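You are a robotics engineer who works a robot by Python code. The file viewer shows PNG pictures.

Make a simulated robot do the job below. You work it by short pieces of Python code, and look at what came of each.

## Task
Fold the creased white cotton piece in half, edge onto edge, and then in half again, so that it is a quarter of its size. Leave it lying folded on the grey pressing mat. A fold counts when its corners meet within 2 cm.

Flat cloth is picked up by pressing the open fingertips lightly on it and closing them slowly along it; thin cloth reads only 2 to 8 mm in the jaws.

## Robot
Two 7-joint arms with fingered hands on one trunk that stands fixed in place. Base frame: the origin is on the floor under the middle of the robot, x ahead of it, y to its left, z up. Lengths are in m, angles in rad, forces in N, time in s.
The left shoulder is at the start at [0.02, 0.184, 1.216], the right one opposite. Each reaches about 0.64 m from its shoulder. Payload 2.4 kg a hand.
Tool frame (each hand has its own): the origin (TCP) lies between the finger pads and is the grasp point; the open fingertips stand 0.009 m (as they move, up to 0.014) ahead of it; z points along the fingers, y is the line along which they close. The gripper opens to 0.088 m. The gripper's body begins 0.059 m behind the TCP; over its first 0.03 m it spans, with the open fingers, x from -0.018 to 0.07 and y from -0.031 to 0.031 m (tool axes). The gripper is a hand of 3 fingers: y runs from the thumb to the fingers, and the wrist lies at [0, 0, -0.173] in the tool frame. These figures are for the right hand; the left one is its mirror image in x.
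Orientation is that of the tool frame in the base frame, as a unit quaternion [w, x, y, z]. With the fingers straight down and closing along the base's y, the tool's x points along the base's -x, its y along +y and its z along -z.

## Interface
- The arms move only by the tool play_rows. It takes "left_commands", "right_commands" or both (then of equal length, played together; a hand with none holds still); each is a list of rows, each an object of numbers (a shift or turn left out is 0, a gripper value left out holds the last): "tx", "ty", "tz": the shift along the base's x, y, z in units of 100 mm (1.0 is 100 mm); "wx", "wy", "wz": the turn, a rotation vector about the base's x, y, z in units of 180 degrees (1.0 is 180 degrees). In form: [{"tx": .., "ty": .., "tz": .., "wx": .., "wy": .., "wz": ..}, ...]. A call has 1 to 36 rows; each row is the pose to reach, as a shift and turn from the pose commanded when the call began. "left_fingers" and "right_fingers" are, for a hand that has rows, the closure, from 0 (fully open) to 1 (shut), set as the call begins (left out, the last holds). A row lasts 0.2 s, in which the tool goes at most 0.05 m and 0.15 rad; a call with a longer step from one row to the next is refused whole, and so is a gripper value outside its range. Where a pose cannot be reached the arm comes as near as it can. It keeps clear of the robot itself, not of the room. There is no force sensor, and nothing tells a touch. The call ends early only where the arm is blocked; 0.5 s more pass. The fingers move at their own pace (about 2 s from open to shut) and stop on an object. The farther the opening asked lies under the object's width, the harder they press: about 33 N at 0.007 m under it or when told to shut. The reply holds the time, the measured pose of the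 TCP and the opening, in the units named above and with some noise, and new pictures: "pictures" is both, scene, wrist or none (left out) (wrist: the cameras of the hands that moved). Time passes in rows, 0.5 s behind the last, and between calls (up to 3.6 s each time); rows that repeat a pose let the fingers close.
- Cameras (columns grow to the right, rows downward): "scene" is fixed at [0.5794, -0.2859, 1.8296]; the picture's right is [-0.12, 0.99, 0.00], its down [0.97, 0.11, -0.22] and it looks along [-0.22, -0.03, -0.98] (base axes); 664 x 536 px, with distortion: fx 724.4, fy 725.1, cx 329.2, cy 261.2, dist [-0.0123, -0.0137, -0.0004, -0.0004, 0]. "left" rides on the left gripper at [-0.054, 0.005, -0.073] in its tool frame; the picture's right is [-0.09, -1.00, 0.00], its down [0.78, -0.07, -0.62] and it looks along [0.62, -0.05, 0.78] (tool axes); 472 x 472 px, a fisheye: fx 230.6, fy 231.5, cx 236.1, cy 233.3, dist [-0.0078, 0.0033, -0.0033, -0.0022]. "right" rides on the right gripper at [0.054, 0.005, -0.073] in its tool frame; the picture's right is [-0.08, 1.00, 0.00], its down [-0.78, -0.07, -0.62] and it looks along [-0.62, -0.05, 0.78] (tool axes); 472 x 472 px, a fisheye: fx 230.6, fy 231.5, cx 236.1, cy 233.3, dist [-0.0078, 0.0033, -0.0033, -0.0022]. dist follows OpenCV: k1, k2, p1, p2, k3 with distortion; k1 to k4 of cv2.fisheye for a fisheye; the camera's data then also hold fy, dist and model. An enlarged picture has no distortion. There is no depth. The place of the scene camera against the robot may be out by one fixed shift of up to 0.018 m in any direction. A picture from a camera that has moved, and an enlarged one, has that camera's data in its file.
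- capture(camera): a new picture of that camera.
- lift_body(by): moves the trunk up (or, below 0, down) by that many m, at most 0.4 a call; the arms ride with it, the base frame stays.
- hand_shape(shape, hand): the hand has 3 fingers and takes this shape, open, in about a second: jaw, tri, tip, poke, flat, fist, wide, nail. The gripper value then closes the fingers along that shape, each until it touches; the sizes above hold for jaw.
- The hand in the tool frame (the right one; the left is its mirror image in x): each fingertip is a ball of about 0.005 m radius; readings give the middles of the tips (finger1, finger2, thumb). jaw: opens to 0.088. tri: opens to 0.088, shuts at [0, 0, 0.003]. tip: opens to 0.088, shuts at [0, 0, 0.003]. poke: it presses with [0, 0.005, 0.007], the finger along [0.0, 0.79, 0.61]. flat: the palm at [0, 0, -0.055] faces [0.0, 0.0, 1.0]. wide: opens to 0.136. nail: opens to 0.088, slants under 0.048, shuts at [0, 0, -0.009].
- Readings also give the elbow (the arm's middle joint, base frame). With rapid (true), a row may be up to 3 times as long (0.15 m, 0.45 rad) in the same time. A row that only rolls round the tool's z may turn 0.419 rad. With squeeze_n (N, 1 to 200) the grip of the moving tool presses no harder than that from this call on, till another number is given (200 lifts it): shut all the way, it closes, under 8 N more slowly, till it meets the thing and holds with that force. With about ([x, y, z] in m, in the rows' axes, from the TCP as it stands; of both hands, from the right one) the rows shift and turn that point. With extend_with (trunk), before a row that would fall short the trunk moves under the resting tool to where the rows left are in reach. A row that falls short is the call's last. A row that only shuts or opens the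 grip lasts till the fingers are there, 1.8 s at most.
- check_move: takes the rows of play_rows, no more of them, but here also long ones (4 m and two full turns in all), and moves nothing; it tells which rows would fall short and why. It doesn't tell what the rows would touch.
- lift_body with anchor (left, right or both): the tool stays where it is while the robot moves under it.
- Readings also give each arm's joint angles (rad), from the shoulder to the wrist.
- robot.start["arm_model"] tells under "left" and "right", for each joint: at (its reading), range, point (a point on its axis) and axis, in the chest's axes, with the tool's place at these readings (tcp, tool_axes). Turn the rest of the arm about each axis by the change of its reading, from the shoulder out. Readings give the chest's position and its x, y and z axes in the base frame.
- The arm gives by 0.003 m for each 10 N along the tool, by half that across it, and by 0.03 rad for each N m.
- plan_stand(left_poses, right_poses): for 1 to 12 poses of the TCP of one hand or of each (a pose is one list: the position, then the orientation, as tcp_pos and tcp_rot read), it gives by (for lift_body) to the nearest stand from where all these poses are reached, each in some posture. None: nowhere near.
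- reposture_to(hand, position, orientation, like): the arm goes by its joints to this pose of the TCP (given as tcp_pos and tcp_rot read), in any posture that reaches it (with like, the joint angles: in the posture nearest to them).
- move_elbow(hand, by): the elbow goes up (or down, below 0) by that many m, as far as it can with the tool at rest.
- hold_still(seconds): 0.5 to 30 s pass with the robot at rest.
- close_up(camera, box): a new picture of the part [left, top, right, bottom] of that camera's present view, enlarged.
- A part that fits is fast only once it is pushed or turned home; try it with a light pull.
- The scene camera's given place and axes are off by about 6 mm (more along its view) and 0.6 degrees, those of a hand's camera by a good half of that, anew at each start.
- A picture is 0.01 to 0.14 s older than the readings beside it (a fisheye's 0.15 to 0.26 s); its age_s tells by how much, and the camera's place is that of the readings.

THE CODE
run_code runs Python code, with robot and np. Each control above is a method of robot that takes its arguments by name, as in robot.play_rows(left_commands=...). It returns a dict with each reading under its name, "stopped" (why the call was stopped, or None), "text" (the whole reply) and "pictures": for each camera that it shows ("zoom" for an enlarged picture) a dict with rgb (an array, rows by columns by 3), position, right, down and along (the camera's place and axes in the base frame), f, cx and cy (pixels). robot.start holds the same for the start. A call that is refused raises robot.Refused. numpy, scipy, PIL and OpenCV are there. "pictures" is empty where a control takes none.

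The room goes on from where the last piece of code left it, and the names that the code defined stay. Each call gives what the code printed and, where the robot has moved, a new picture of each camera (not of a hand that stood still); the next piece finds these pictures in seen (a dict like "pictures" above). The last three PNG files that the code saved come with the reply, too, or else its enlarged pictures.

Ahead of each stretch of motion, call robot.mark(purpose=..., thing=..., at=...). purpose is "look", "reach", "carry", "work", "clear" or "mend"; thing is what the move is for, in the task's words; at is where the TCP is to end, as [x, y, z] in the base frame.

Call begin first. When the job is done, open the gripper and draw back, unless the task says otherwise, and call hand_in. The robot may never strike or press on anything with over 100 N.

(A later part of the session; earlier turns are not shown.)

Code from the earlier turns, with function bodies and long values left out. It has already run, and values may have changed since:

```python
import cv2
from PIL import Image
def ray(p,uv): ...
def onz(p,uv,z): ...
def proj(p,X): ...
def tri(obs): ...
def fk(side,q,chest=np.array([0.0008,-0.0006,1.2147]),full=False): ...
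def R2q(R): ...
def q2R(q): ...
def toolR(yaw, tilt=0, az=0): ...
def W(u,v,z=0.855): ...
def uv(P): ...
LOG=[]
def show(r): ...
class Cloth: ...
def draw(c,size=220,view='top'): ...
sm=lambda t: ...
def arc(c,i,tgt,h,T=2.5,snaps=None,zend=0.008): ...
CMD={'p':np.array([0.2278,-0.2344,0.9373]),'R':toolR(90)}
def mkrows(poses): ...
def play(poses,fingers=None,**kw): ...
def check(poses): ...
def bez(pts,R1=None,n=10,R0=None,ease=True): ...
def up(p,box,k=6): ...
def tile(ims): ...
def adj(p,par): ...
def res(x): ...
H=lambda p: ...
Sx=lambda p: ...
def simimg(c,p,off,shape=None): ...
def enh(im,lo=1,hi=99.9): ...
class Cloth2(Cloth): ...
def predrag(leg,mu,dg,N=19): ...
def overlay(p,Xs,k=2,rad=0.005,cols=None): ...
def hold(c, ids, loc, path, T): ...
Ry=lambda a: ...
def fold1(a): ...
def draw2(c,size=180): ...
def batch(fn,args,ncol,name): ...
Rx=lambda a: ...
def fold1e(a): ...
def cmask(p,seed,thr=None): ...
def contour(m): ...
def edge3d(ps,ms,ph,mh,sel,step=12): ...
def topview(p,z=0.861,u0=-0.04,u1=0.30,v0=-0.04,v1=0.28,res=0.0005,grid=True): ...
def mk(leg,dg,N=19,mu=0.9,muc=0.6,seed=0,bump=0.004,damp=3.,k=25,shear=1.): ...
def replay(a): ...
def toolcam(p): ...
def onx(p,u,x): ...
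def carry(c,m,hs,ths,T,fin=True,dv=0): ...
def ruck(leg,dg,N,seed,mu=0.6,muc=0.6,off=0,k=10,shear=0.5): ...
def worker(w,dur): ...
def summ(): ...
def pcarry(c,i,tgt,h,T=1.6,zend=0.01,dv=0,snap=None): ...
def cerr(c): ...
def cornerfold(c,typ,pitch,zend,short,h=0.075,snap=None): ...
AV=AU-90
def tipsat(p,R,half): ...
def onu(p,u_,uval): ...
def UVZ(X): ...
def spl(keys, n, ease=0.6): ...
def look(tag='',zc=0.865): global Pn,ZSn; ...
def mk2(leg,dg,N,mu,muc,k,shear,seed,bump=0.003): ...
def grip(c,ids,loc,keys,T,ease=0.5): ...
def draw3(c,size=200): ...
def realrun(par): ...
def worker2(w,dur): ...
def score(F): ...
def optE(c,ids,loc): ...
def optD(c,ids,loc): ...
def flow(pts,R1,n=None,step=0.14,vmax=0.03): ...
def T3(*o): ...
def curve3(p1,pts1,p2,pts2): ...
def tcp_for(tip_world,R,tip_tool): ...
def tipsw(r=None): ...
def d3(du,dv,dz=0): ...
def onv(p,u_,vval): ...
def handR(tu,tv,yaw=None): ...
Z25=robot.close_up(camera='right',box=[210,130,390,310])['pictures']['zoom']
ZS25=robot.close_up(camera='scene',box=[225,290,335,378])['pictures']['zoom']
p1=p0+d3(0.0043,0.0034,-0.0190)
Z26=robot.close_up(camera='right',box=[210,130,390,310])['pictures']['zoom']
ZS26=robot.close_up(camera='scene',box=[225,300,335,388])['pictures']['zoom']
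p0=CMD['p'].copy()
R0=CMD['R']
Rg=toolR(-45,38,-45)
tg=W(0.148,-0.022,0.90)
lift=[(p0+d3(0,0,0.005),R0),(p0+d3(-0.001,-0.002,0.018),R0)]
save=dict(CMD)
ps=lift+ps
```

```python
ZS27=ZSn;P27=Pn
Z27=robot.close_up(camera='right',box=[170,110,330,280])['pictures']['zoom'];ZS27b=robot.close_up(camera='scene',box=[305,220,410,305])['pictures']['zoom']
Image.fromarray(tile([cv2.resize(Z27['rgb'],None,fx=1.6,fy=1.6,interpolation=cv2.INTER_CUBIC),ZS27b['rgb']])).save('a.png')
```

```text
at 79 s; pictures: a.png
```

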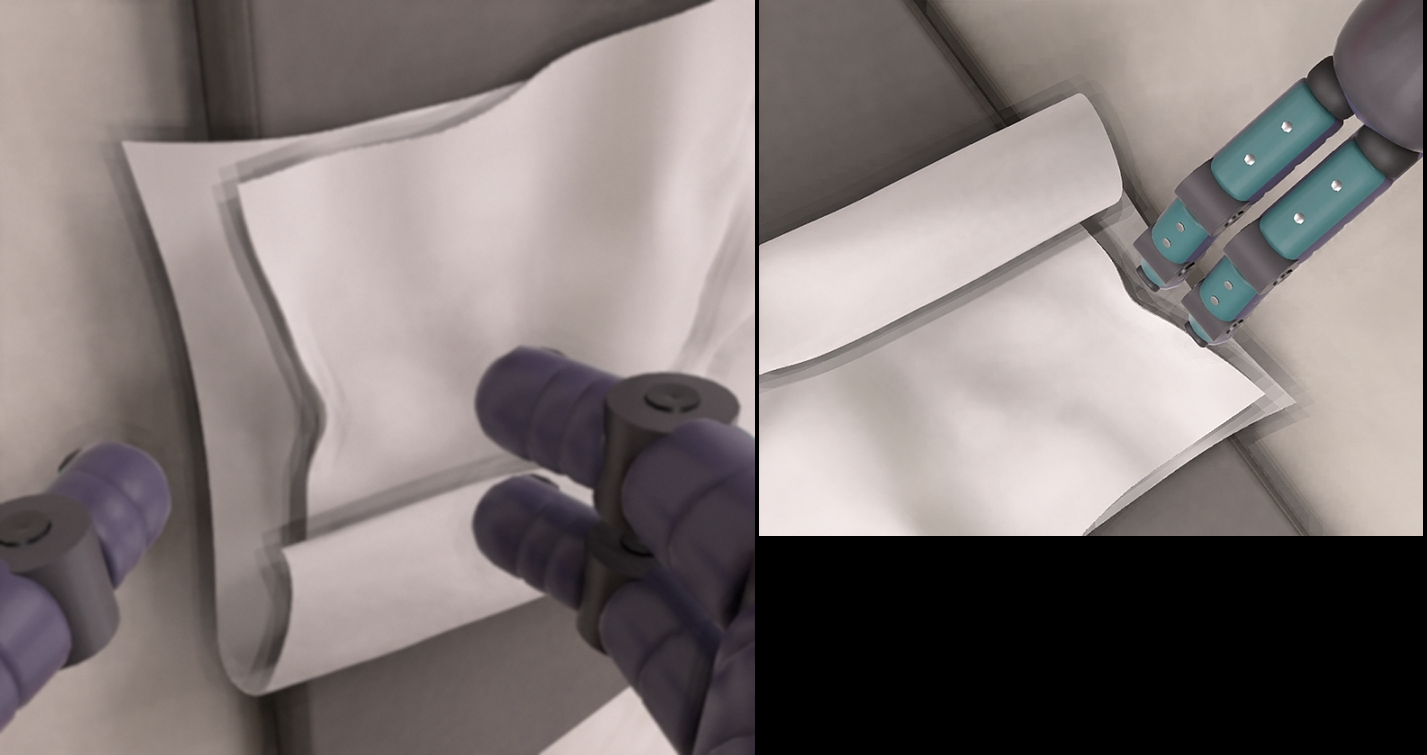

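```python
for nm,a,b in(('lip',(283,547),(363,200)),('B',(122,141),(537,402)),('A',(237,183),(505,398)),('apex',(255,693),(322,94))):
    print(nm,T3((H(Z27),np.array(a)/1.6),(Sx(ZS27b),b)))
print('top edge');curve3(Sx(ZS27b),[(480,372),(455,350),(410,322),(378,298),(360,268),(335,238)],H(Z27),np.array([(237,183),(250,240),(275,300),(305,365),(325,405),(320,440),(310,480),(308,538)])/1.6)
print('bottom edge at v=-0.011',UVZ(onv(H(Z27),np.array([(122,141),(150,210),(180,310),(200,420),(212,550),(218,640)])/1.6,-0.011)).round(4))
print('mat top edge',UVZ(onz(H(Z27),np.array([(258,20),(262,120),(310,720)])/1.6,0.860)).round(4))
print('mat foot at v=-0.001',UVZ(onv(H(Z27),np.array([(197,20),(208,120),(272,720)])/1.6,-0.001)).round(4))
print(UVZ(onz(Sx(ZS27b),[(320,222),(200,275),(60,345),(0,372)],0.875)).round(4))
```

```text
lip ([0.1203, -0.0079, 0.8705], [0.8, 0.8])
B ([0.1757, -0.0154, 0.8553], [0.1, 0.1])
A ([0.1721, -0.0081, 0.868], [0.4, 0.4])
apex ([0.0952, -0.0151, 0.8702], [0.1, 0.1])
top edge
   (480, 372) ([0.1647, -0.007, 0.8681], [0.0, 0.0])
   (455, 350) ([0.1578, -0.0052, 0.8696], [0.0, 0.0])
   (410, 322) ([0.1473, -0.0009, 0.8696], [0.0, 0.0])
   (378, 298) ([0.139, 0.0016, 0.8697], [0.0, 0.0])
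   (360, 268) ([0.1312, 0.0006, 0.8683], [0.0, 0.0])
   (335, 238) ([0.1223, 0.0008, 0.8662], [0.0, 0.0])
bottom edge at v=-0.011 [[ 0.1738 -0.011   0.8463]
 [ 0.1661 -0.011   0.8511]
 [ 0.154  -0.011   0.8555]
 [ 0.1379 -0.011   0.8568]
 [ 0.1136 -0.011   0.855 ]
 [ 0.0923 -0.011   0.8525]]
mat top edge [[0.1864 0.002  0.86  ]
 [0.1759 0.0015 0.86  ]
 [0.0683 0.0025 0.86  ]]
mat foot at v=-0.001 [[ 0.1863 -0.001   0.8513]
 [ 0.1753 -0.001   0.8514]
 [ 0.0639 -0.001   0.8516]]
[[0.1189 0.0028 0.875 ]
 [0.1134 0.0307 0.875 ]
 [0.1085 0.0641 0.875 ]
 [0.1059 0.078  0.875 ]]
at 79 s; pictures: none, as the robot has not moved
```

```python
Rg=toolR(AV,22,AV);th=np.array([0,-0.0255,0.003])
pa=tcp_for(W(0.131,0.014,0.8720),Rg,th);pb=tcp_for(W(0.088,0.014,0.8720),Rg,th)
ps=flow([CMD['p'],pa+d3(0.004,-0.006,0.022),pa],Rg,n=6)
print(UVZ(np.array([tipsat(p,R,0.0255)[2] for p,R in ps])).round(3))
ps+=bez([pa,pb],R0=Rg,n=6);check(ps)
robot.mark(purpose='mend',thing='roll the crease of the white cotton piece back',at=list(pb))
r=play(ps,fingers=0.55,pictures='both');print(UVZ(tipsw()).round(4));look(zc=0.863)
```

```text
[[ 0.144 -0.029  0.884]
 [ 0.14  -0.015  0.885]
 [ 0.137 -0.002  0.884]
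 [ 0.134  0.007  0.881]
 [ 0.132  0.012  0.876]
 [ 0.131  0.014  0.872]]
every row is in reach
right fingertips at the last pose, as now bent (base frame): [[0.373, -0.323, 0.889], [0.361, -0.334, 0.888], [0.34, -0.299, 0.873]]
t 81.8 stop None pos [0.3533, -0.3127, 0.8828] rot [0.177, 0.916, 0.352, 0.067] open 0.0392
 tips [[0.0083, 0.0241, 0.0032], [-0.0075, 0.0248, 0.0035], [0.0002, -0.0267, 0.0036]] q [2.501, 0.323, -0.099, 1.953, -1.203, -0.414, 1.632] elbow [0.1769, -0.2659, 1.2219] chest [0.0008, -0.001, 1.0565]
 err mm [-1.6  0.6 -1.5] deg [ 0.05  0.19 -0.18]
[[0.0955 0.0585 0.8888]
 [0.0797 0.0593 0.8888]
 [0.0875 0.0115 0.8695]]
at 82 s; pictures: scene, right, a.png, b.png
```

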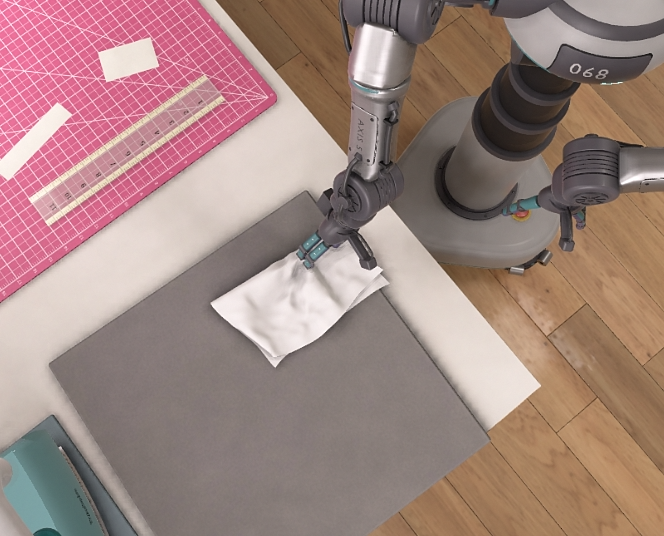

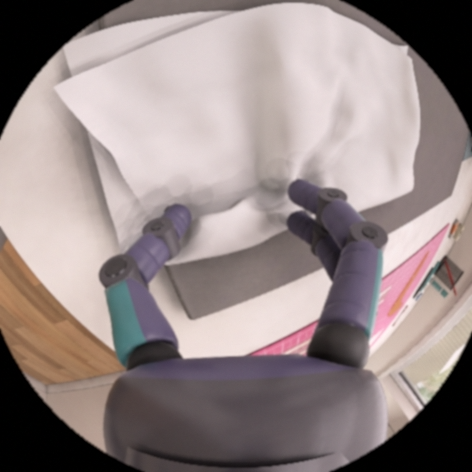

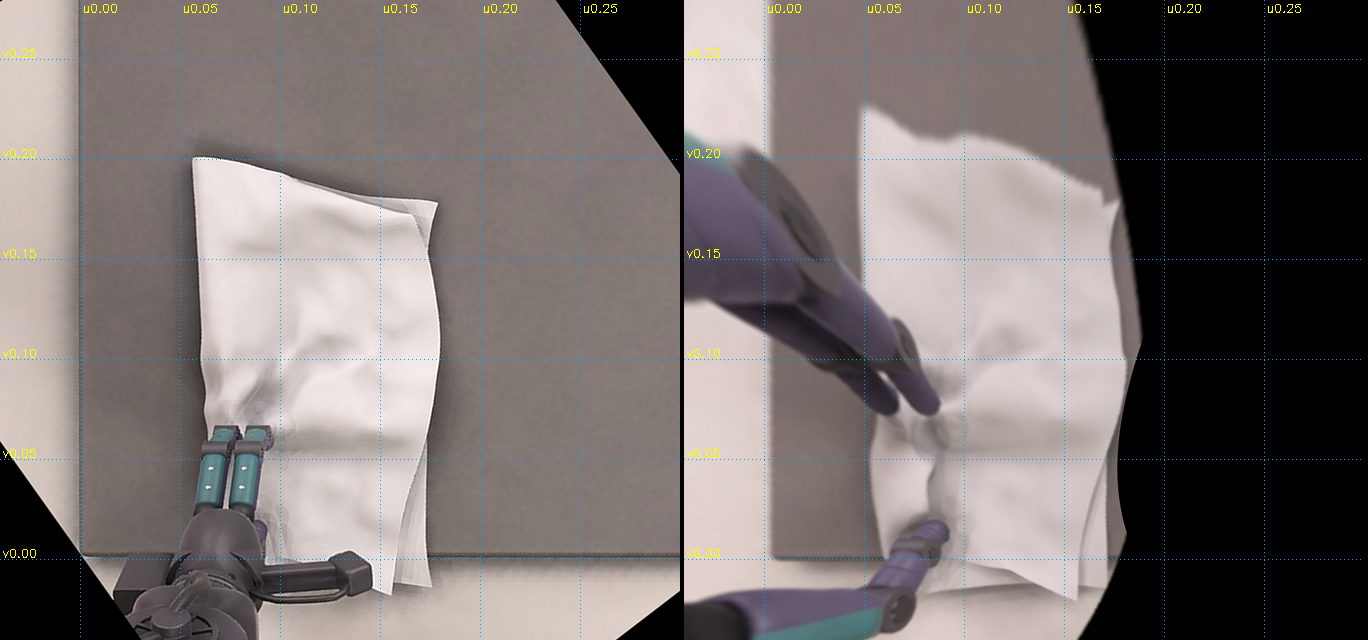

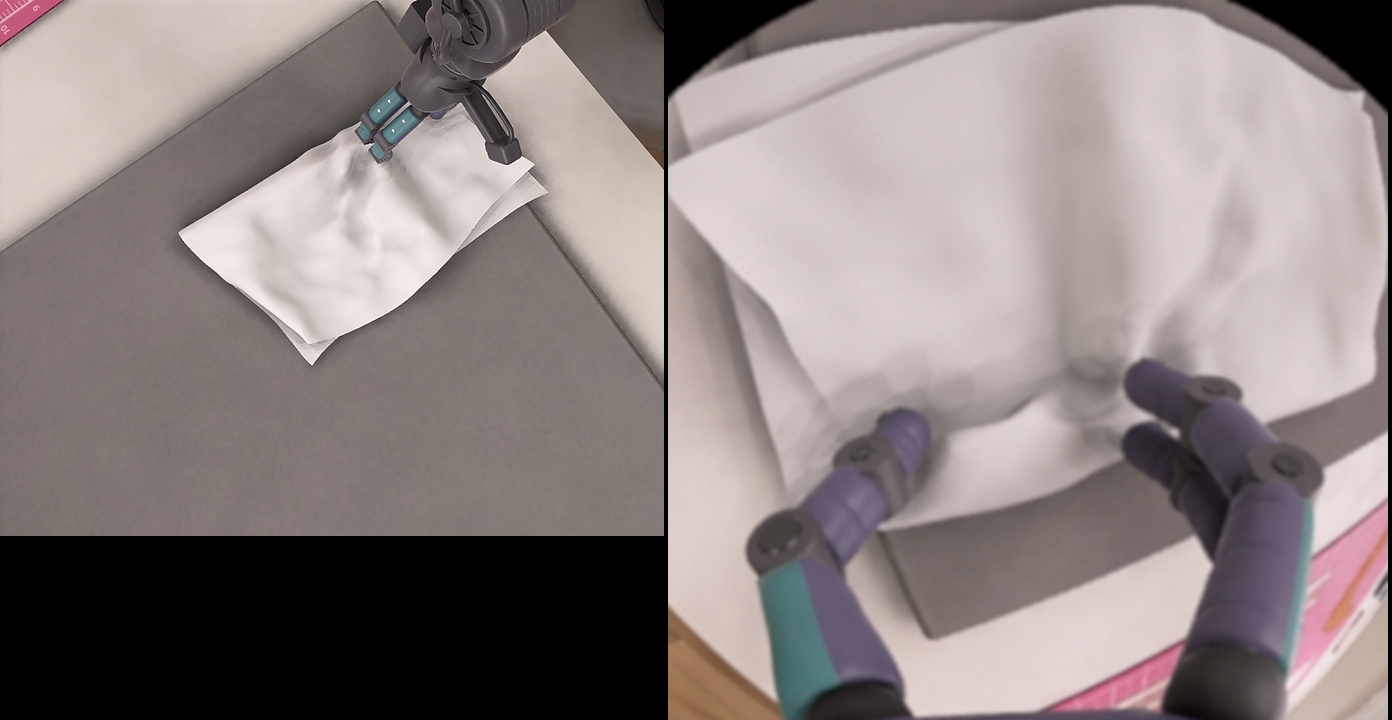

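```python
print(CMD)
look()
```

```text
{'p': array([ 0.35491919, -0.31333551,  0.88433402]), 'R': array([[ 7.40753740e-01,  6.22860484e-01,  2.51651970e-01],
       [ 6.71776671e-01, -6.86814908e-01, -2.77491235e-01],
       [ 1.51269220e-17,  3.74606593e-01, -9.27183855e-01]])}
at 82 s; pictures: a.png, b.png
```

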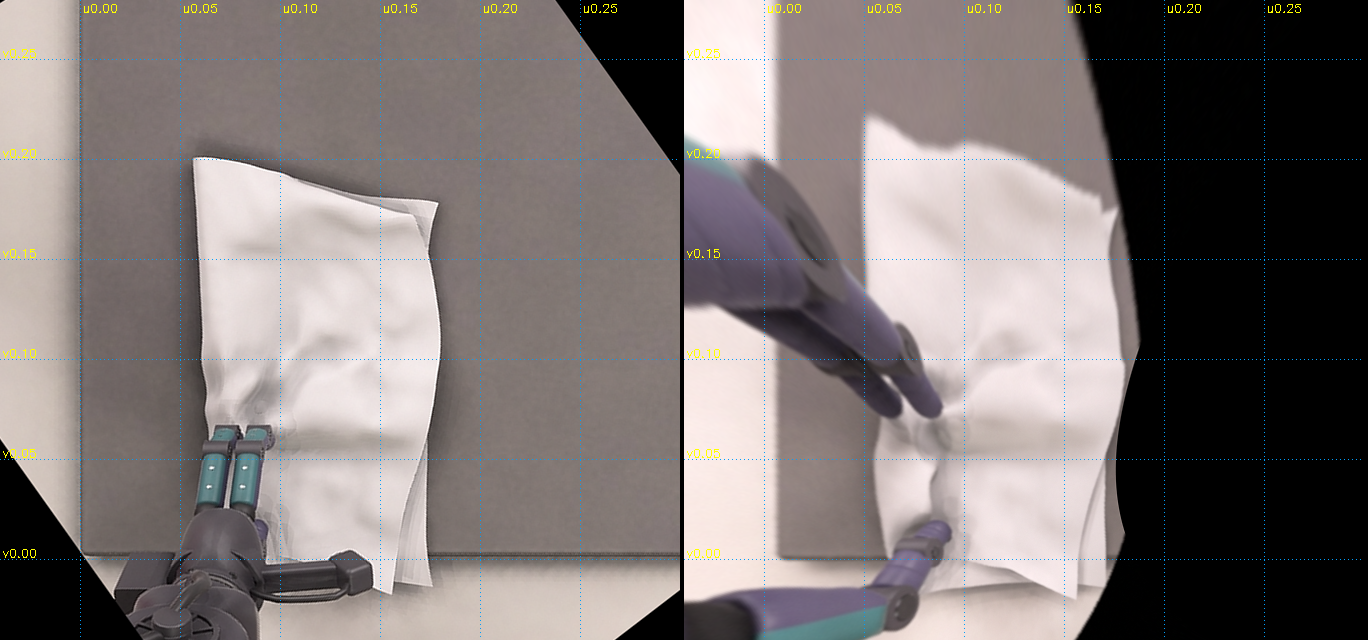

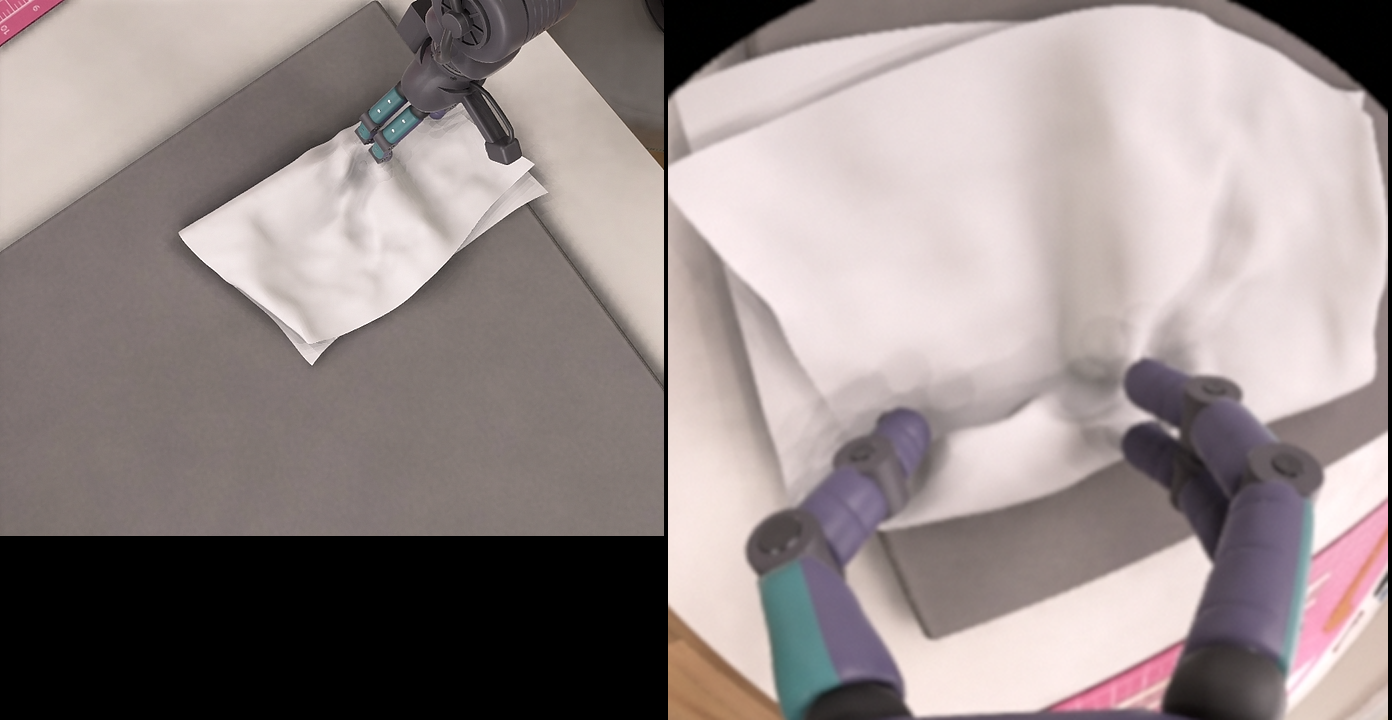

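```python
R=CMD['R'];tt=np.array(LOG[-1]['right_fingertips'])[2];print(tt)
cur=CMD['p']+R@tt;print(UVZ(cur))
tgt=W(0.150,0.008,0.878)
pts=[CMD['p'],CMD['p']+np.array([0,0,0.03]),tcp_for(tgt,R,tt)+np.array([0,0,0.02]),tcp_for(tgt,R,tt)]
poses=bez(pts,R,n=7)
print(UVZ(np.array([p+R@tt for p,_ in poses])).round(4))
check(poses)
robot.mark(purpose='reach',thing='top corner of the cotton piece',at=poses[-1][0].tolist())
play(poses);print(UVZ(tipsw()).round(4))
look()
```

```text
[ 0.0002 -0.0267  0.0036]
[[0.0882     0.01311214 0.87099416]]
[[0.0899 0.013  0.879 ]
 [0.0973 0.0124 0.8872]
 [0.1109 0.0112 0.8924]
 [0.1273 0.0099 0.8929]
 [0.1409 0.0088 0.8893]
 [0.1483 0.0081 0.8834]
 [0.15   0.008  0.878 ]]
every row is in reach
right fingertips at the last pose, as now bent (base frame): [[0.418, -0.281, 0.898], [0.406, -0.292, 0.897], [0.38, -0.251, 0.878]]
t 83.5 stop None pos [0.3967, -0.2676, 0.8911] rot [0.178, 0.916, 0.353, 0.066] open 0.0392
 tips [[0.0083, 0.0241, 0.0032], [-0.0075, 0.0248, 0.0035], [0.0002, -0.0267, 0.0036]] q [2.395, 0.272, 0.105, 1.756, -1.065, -0.593, 1.585] elbow [0.1963, -0.2466, 1.2073] chest [0.0008, -0.001, 1.0566]
 err mm [-0.6  0.4 -0.2] deg [-0.1   0.28 -0.11]
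[[0.158  0.0543 0.8971]
 [0.1422 0.055  0.8971]
 [0.1499 0.0073 0.8778]]
at 83 s; pictures: scene, right, a.png, b.png
```

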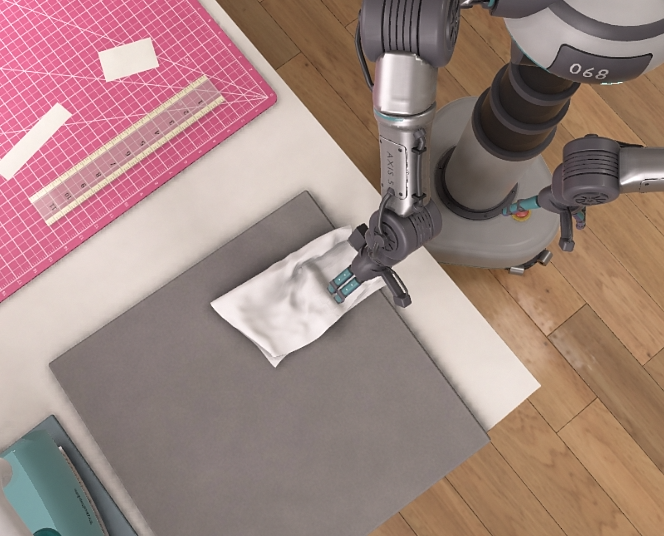

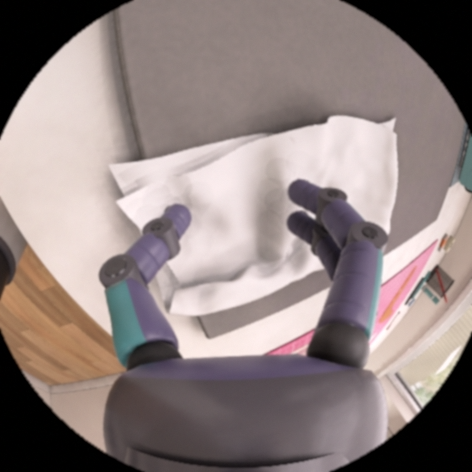

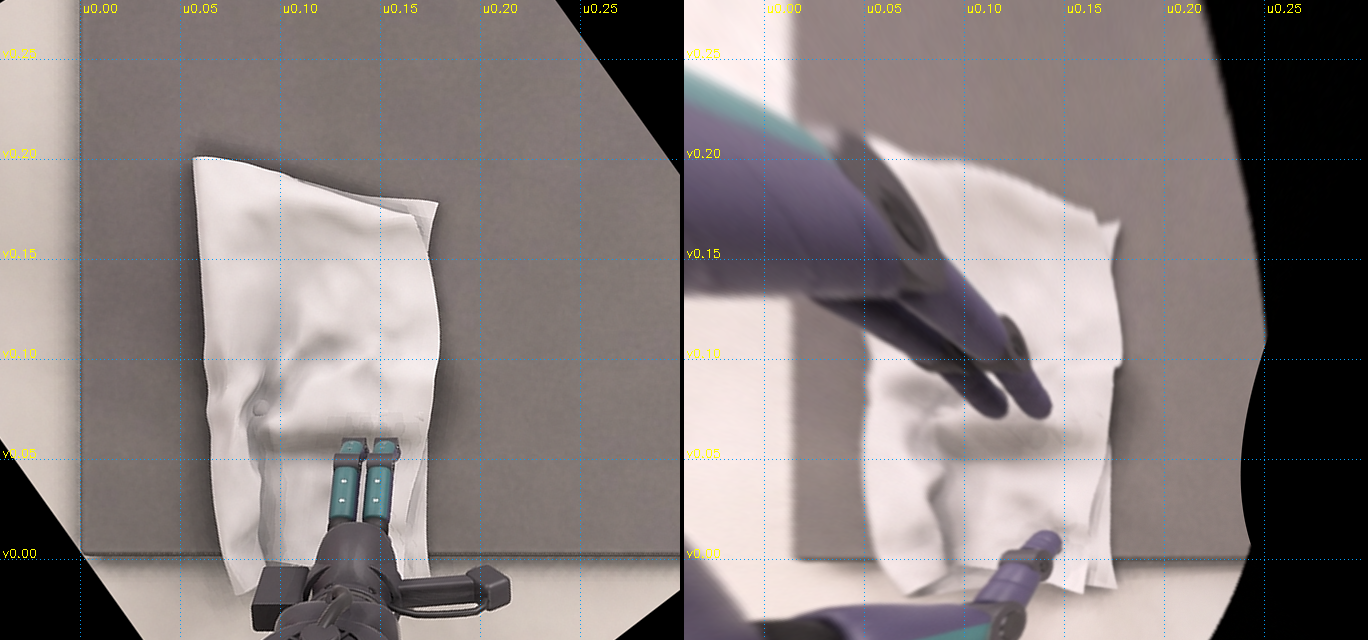

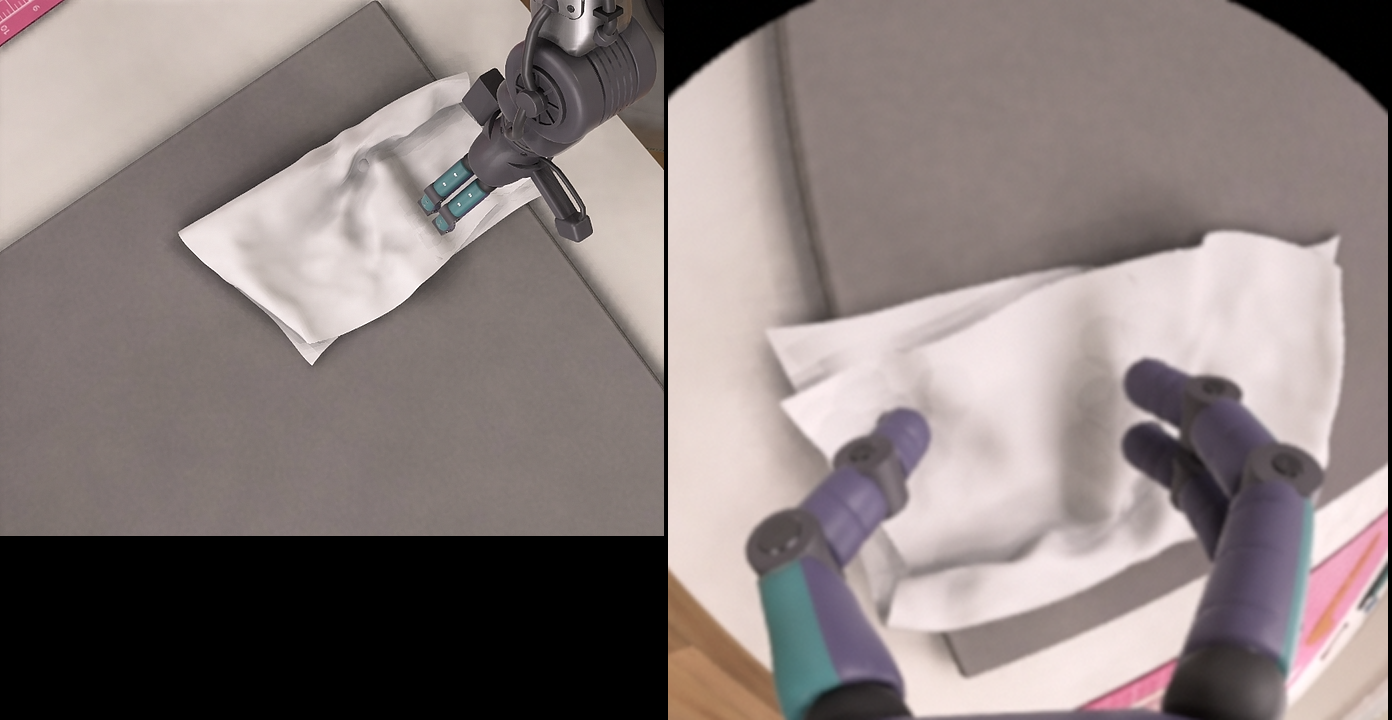

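```python
Z1=robot.close_up(camera='scene',box=[290,205,400,315])['pictures']['zoom']
Z2=robot.close_up(camera='right',box=[90,130,310,350])['pictures']['zoom']
Pn=robot.capture(camera='right')['pictures']['right']
print(Z1['rgb'].shape,Z2['rgb'].shape)
Image.fromarray(tile([enh(Z1['rgb']),enh(Z2['rgb'])])).save('a.png')
Image.fromarray(up(Pn,(90,130,310,350),4)).save('b.png')
```

```text
(536, 664, 3) (472, 472, 3)
at 83 s; pictures: a.png, b.png
```

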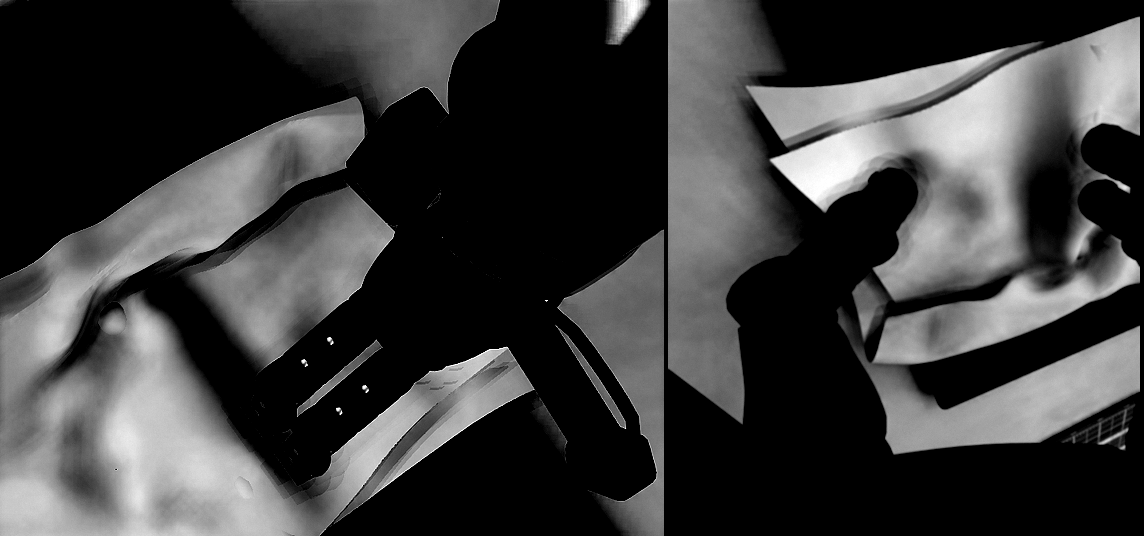

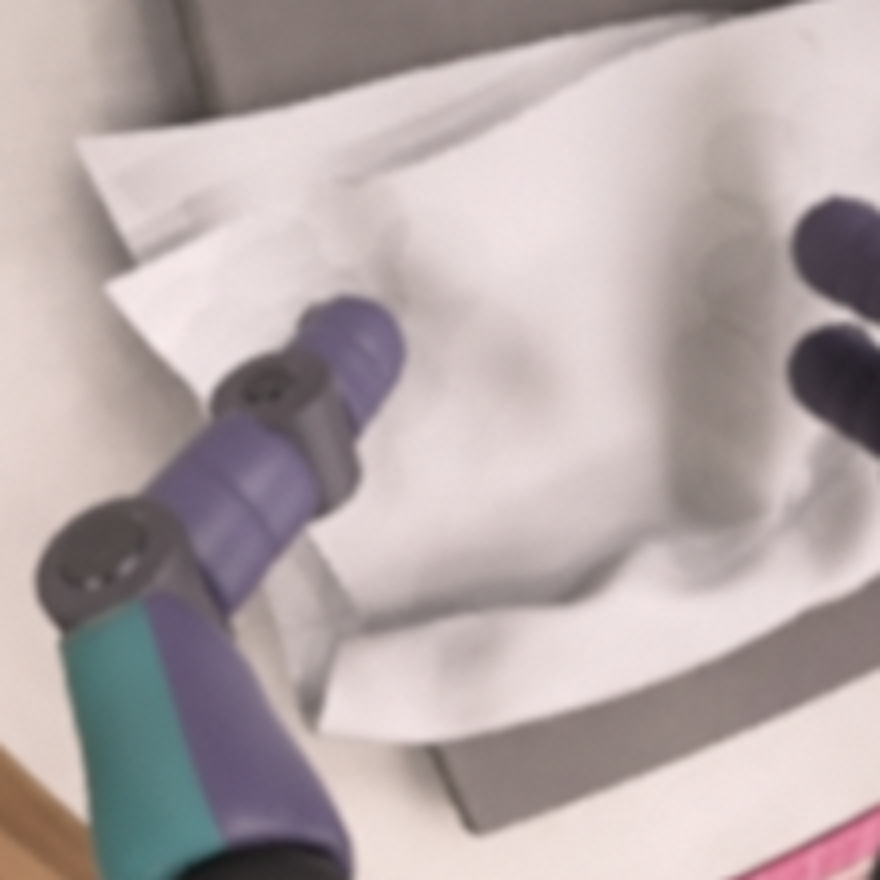

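```python
R=CMD['R']
def tp(u,v,z): return (tcp_for(W(u,v,z),R,tt),R)
poses=[tp(0.150,0.008,0.872),tp(0.150,0.008,0.8675),tp(0.1505,0.008,0.8665),tp(0.154,0.0085,0.8665),tp(0.159,0.009,0.8665),tp(0.164,0.0095,0.8665),tp(0.166,0.010,0.8665)]
robot.mark(purpose='work',thing='top corner of the cotton piece',at=poses[-1][0].tolist())
play(poses);print(UVZ(tipsw()).round(4))
look()
```

```text
t 85.3 stop None pos [0.4073, -0.2579, 0.8818] rot [0.177, 0.917, 0.353, 0.066] open 0.0384
 tips [[0.0083, 0.0241, 0.0032], [-0.0075, 0.0248, 0.0035], [-0.0001, -0.0258, 0.0037]] q [2.323, 0.243, 0.134, 1.679, -1.038, -0.604, 1.581] elbow [0.2075, -0.2365, 1.1942] chest [0.0004, -0.001, 1.0566]
 err mm [-3.2  0.9  2. ] deg [ 0.02  0.32 -0.14]
[[0.1723 0.0542 0.8877]
 [0.1565 0.055  0.8878]
 [0.1639 0.0081 0.8688]]
at 85 s; pictures: scene, right, a.png, b.png
```

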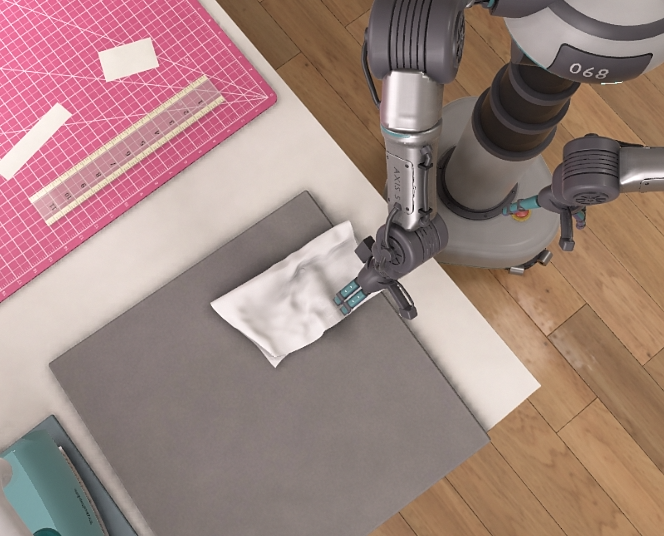

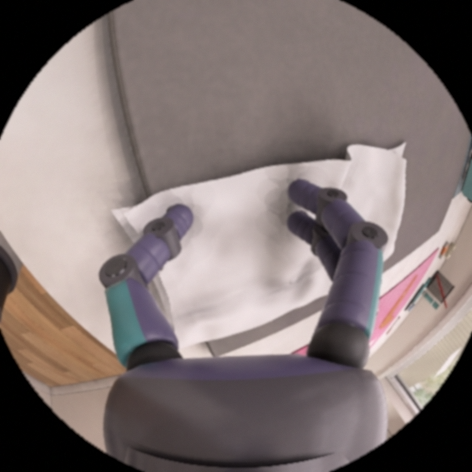

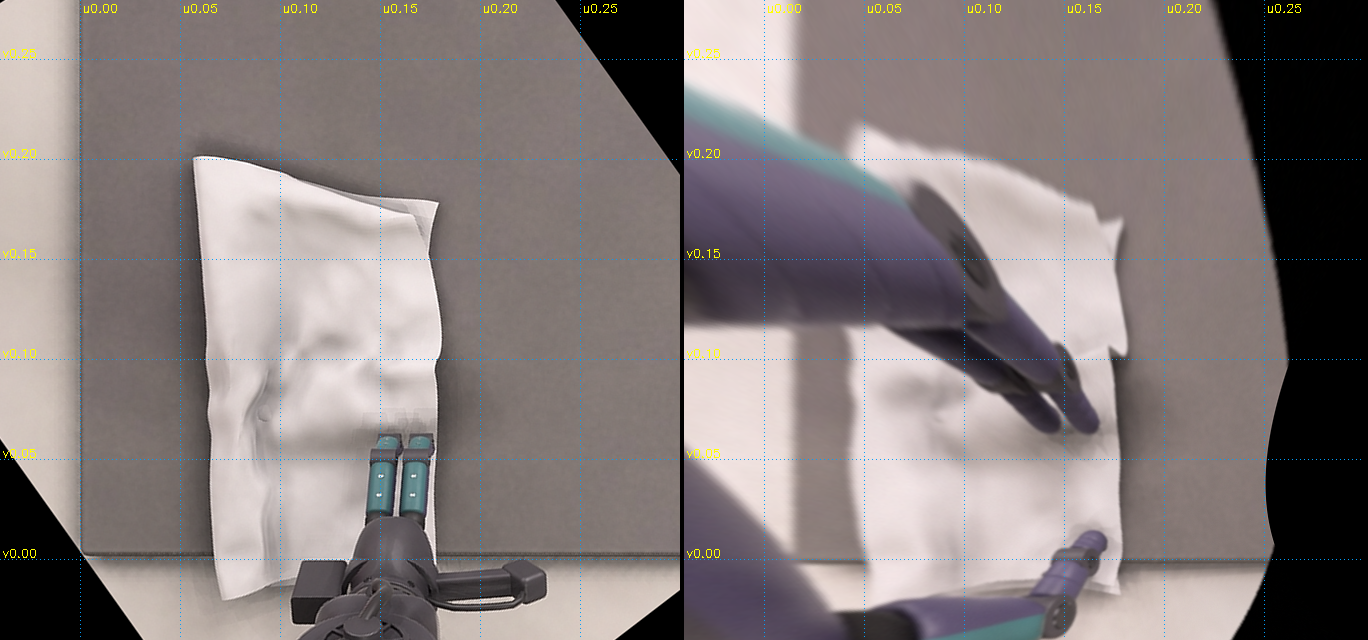

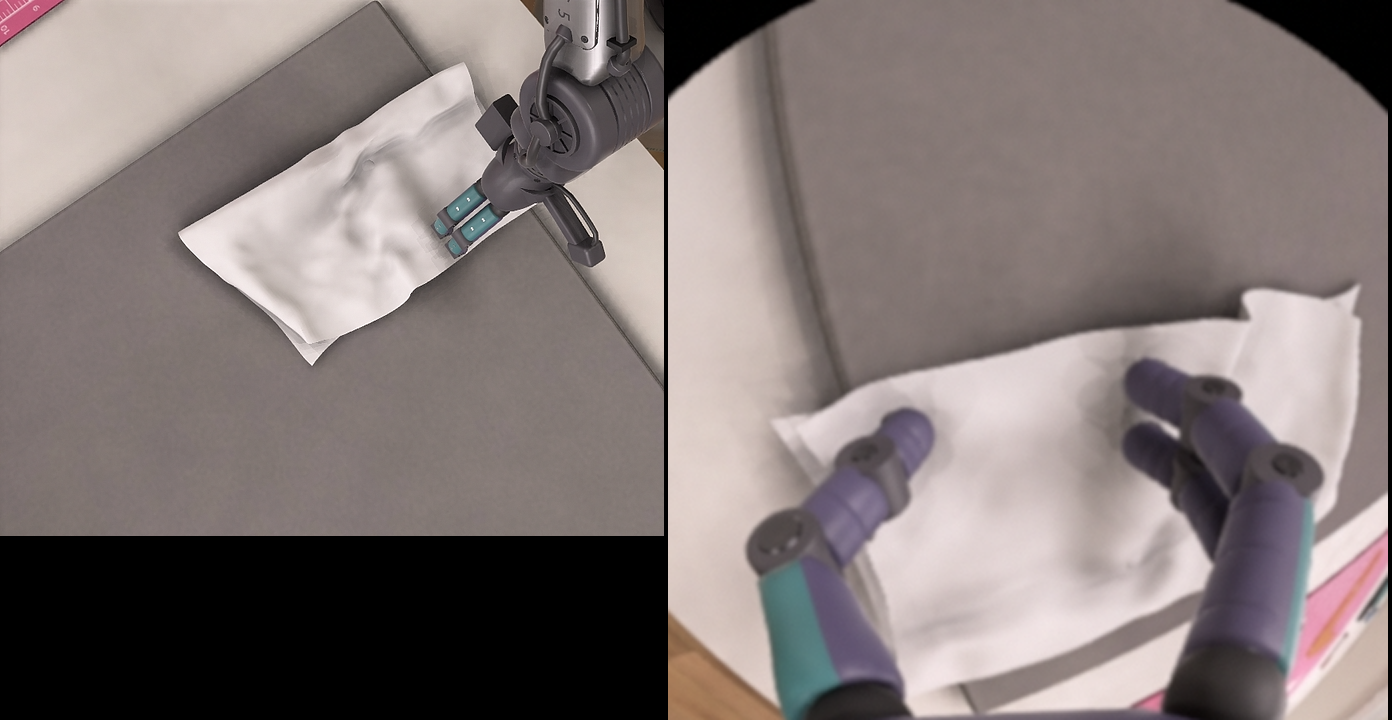

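```python
R1=toolR(AV,30,AV)
tgt=W(0.160,0.164,0.877)
p1=tcp_for(tgt,R1,tt)
pts=[CMD['p'],CMD['p']+np.array([0,0,0.055]),p1+np.array([0,0,0.035]),p1]
poses=[(CMD['p']+np.array([0,0,0.006]),CMD['R'])]+bez([pts[0]+np.array([0,0,0.006])]+pts[1:],R1,n=9)
print(UVZ(np.array([p+R@tt for p,R in poses])).round(4))
ext=[(tcp_for(W(0.171,0.170,0.8665),R1,tt),R1)]
check(poses+ext)
```

```text
[[0.166  0.01   0.8725]
 [0.1659 0.0124 0.8821]
 [0.1655 0.0226 0.8926]
 [0.1647 0.0427 0.9012]
 [0.1636 0.0711 0.9058]
 [0.1624 0.1028 0.9055]
 [0.1613 0.1312 0.9008]
 [0.1605 0.1514 0.8931]
 [0.1601 0.1615 0.8844]
 [0.16   0.164  0.877 ]]
every row is in reach
right fingertips at the last pose, as now bent (base frame): [[0.54, -0.384, 0.892], [0.528, -0.395, 0.892], [0.505, -0.357, 0.867]]
at 85 s; pictures: scene
```

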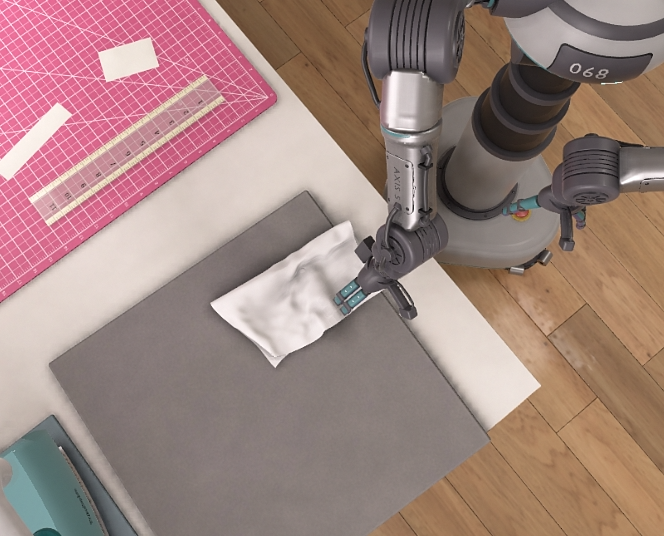

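```python
R1=handR(13,27,AV)
tgt=W(0.160,0.164,0.877)
p1=tcp_for(tgt,R1,tt)
pts=[CMD['p'],CMD['p']+np.array([0,0,0.05]),p1+np.array([0,0,0.03]),p1]
poses=[(CMD['p']+np.array([0,0,0.007]),CMD['R'])]+bez([pts[0]+np.array([0,0,0.007])]+pts[1:],R1,n=9)
ext=[(tcp_for(W(0.171,0.170,0.8665),R1,tt),R1)]
check(poses+ext)
robot.mark(purpose='reach',thing='far top corner of the cotton piece',at=poses[-1][0].tolist())
play(poses);print(UVZ(tipsw()).round(4))
look()
```

```text
every row is in reach
right fingertips at the last pose, as now bent (base frame): [[0.54, -0.385, 0.892], [0.53, -0.397, 0.888], [0.505, -0.358, 0.867]]
t 87.8 stop None pos [0.5068, -0.3763, 0.8929] rot [0.177, 0.893, 0.371, 0.186] open 0.0397
 tips [[0.0083, 0.0241, 0.0032], [-0.0075, 0.0248, 0.0035], [0.0001, -0.0258, 0.0026]] q [1.972, 0.586, 0.391, 0.906, -0.862, -0.661, 0.822] elbow [0.2167, -0.3106, 1.1117] chest [0.0008, -0.001, 1.0566]
 err mm [-1.3  0.2  0.7] deg [ 0.02  0.01 -0.21]
[[0.1669 0.2073 0.9027]
 [0.1516 0.2096 0.8996]
 [0.159  0.1633 0.879 ]]
at 88 s; pictures: scene, right, a.png, b.png
```

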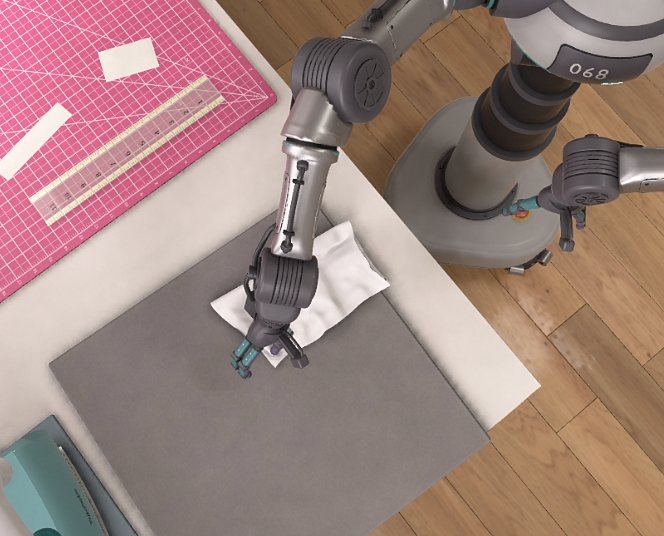

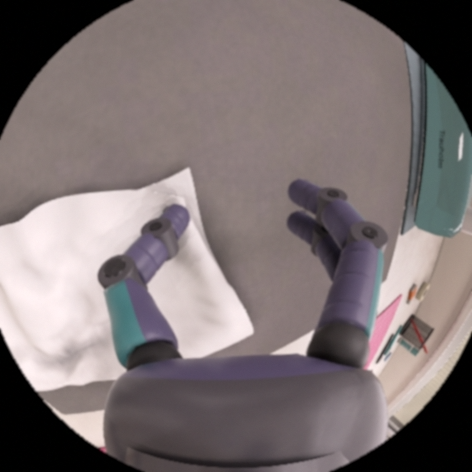

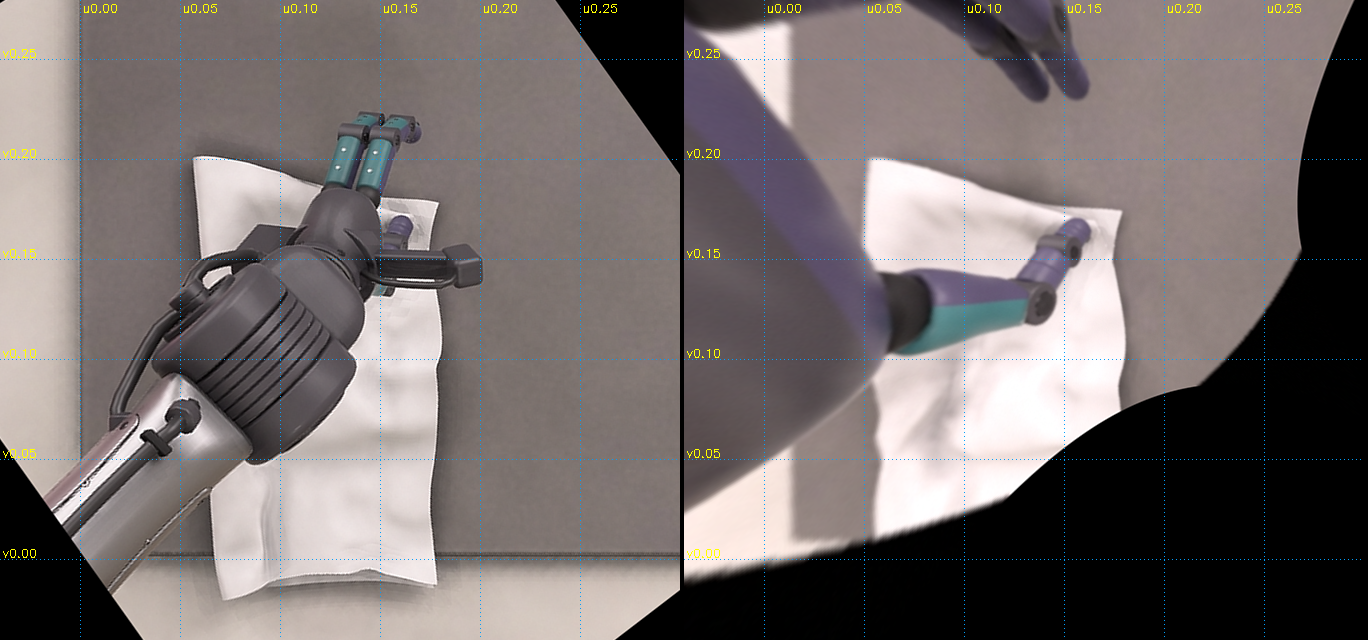

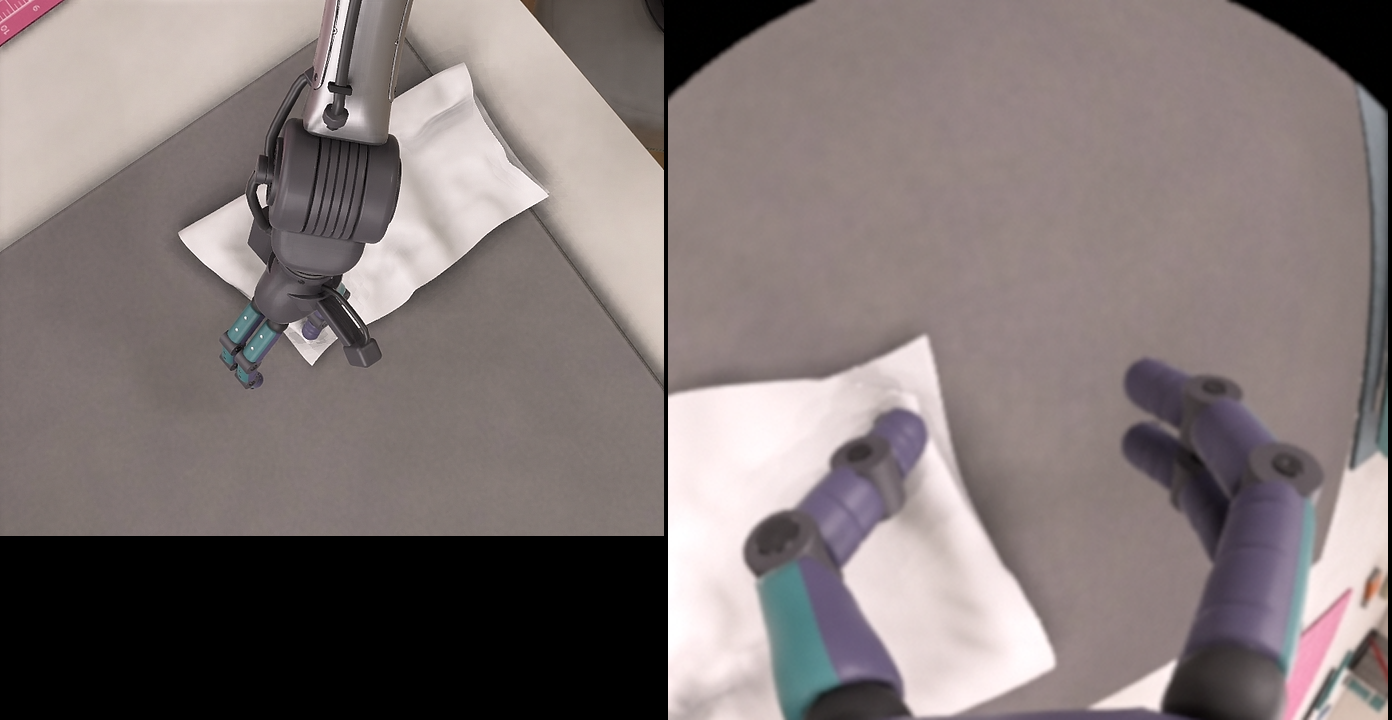

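```python
R=CMD['R']
poses=[tp(0.160,0.164,0.871),tp(0.160,0.164,0.867),tp(0.161,0.1645,0.866),tp(0.165,0.1665,0.866),tp(0.169,0.1685,0.866),tp(0.1715,0.170,0.866)]
robot.mark(purpose='work',thing='far top corner of the cotton piece',at=poses[-1][0].tolist())
play(poses);print(UVZ(tipsw()).round(4))
look()
Z1=robot.close_up(camera='scene',box=[310,205,410,305])['pictures']['zoom']
Z2=robot.close_up(camera='scene',box=[235,320,305,385])['pictures']['zoom']
Image.fromarray(tile([Z1['rgb'],Z2['rgb']])).save('c.png')
```

```text
t 89.4 stop None pos [0.5168, -0.3729, 0.8825] rot [0.177, 0.893, 0.371, 0.186] open 0.0376
 tips [[0.0083, 0.0241, 0.0032], [-0.0075, 0.0248, 0.0035], [0.0001, -0.0246, 0.0034]] q [1.864, 0.543, 0.45, 0.754, -0.813, -0.698, 0.761] elbow [0.2264, -0.2989, 1.093] chest [-0.0009, -0.0004, 1.0563]
 err mm [-3.8  0.4  1.3] deg [ 0.02  0.01 -0.21]
[[0.1766 0.2115 0.8923]
 [0.1613 0.2138 0.8892]
 [0.1688 0.169  0.8684]]
at 89 s; pictures: scene, right, a.png, b.png, c.png
```

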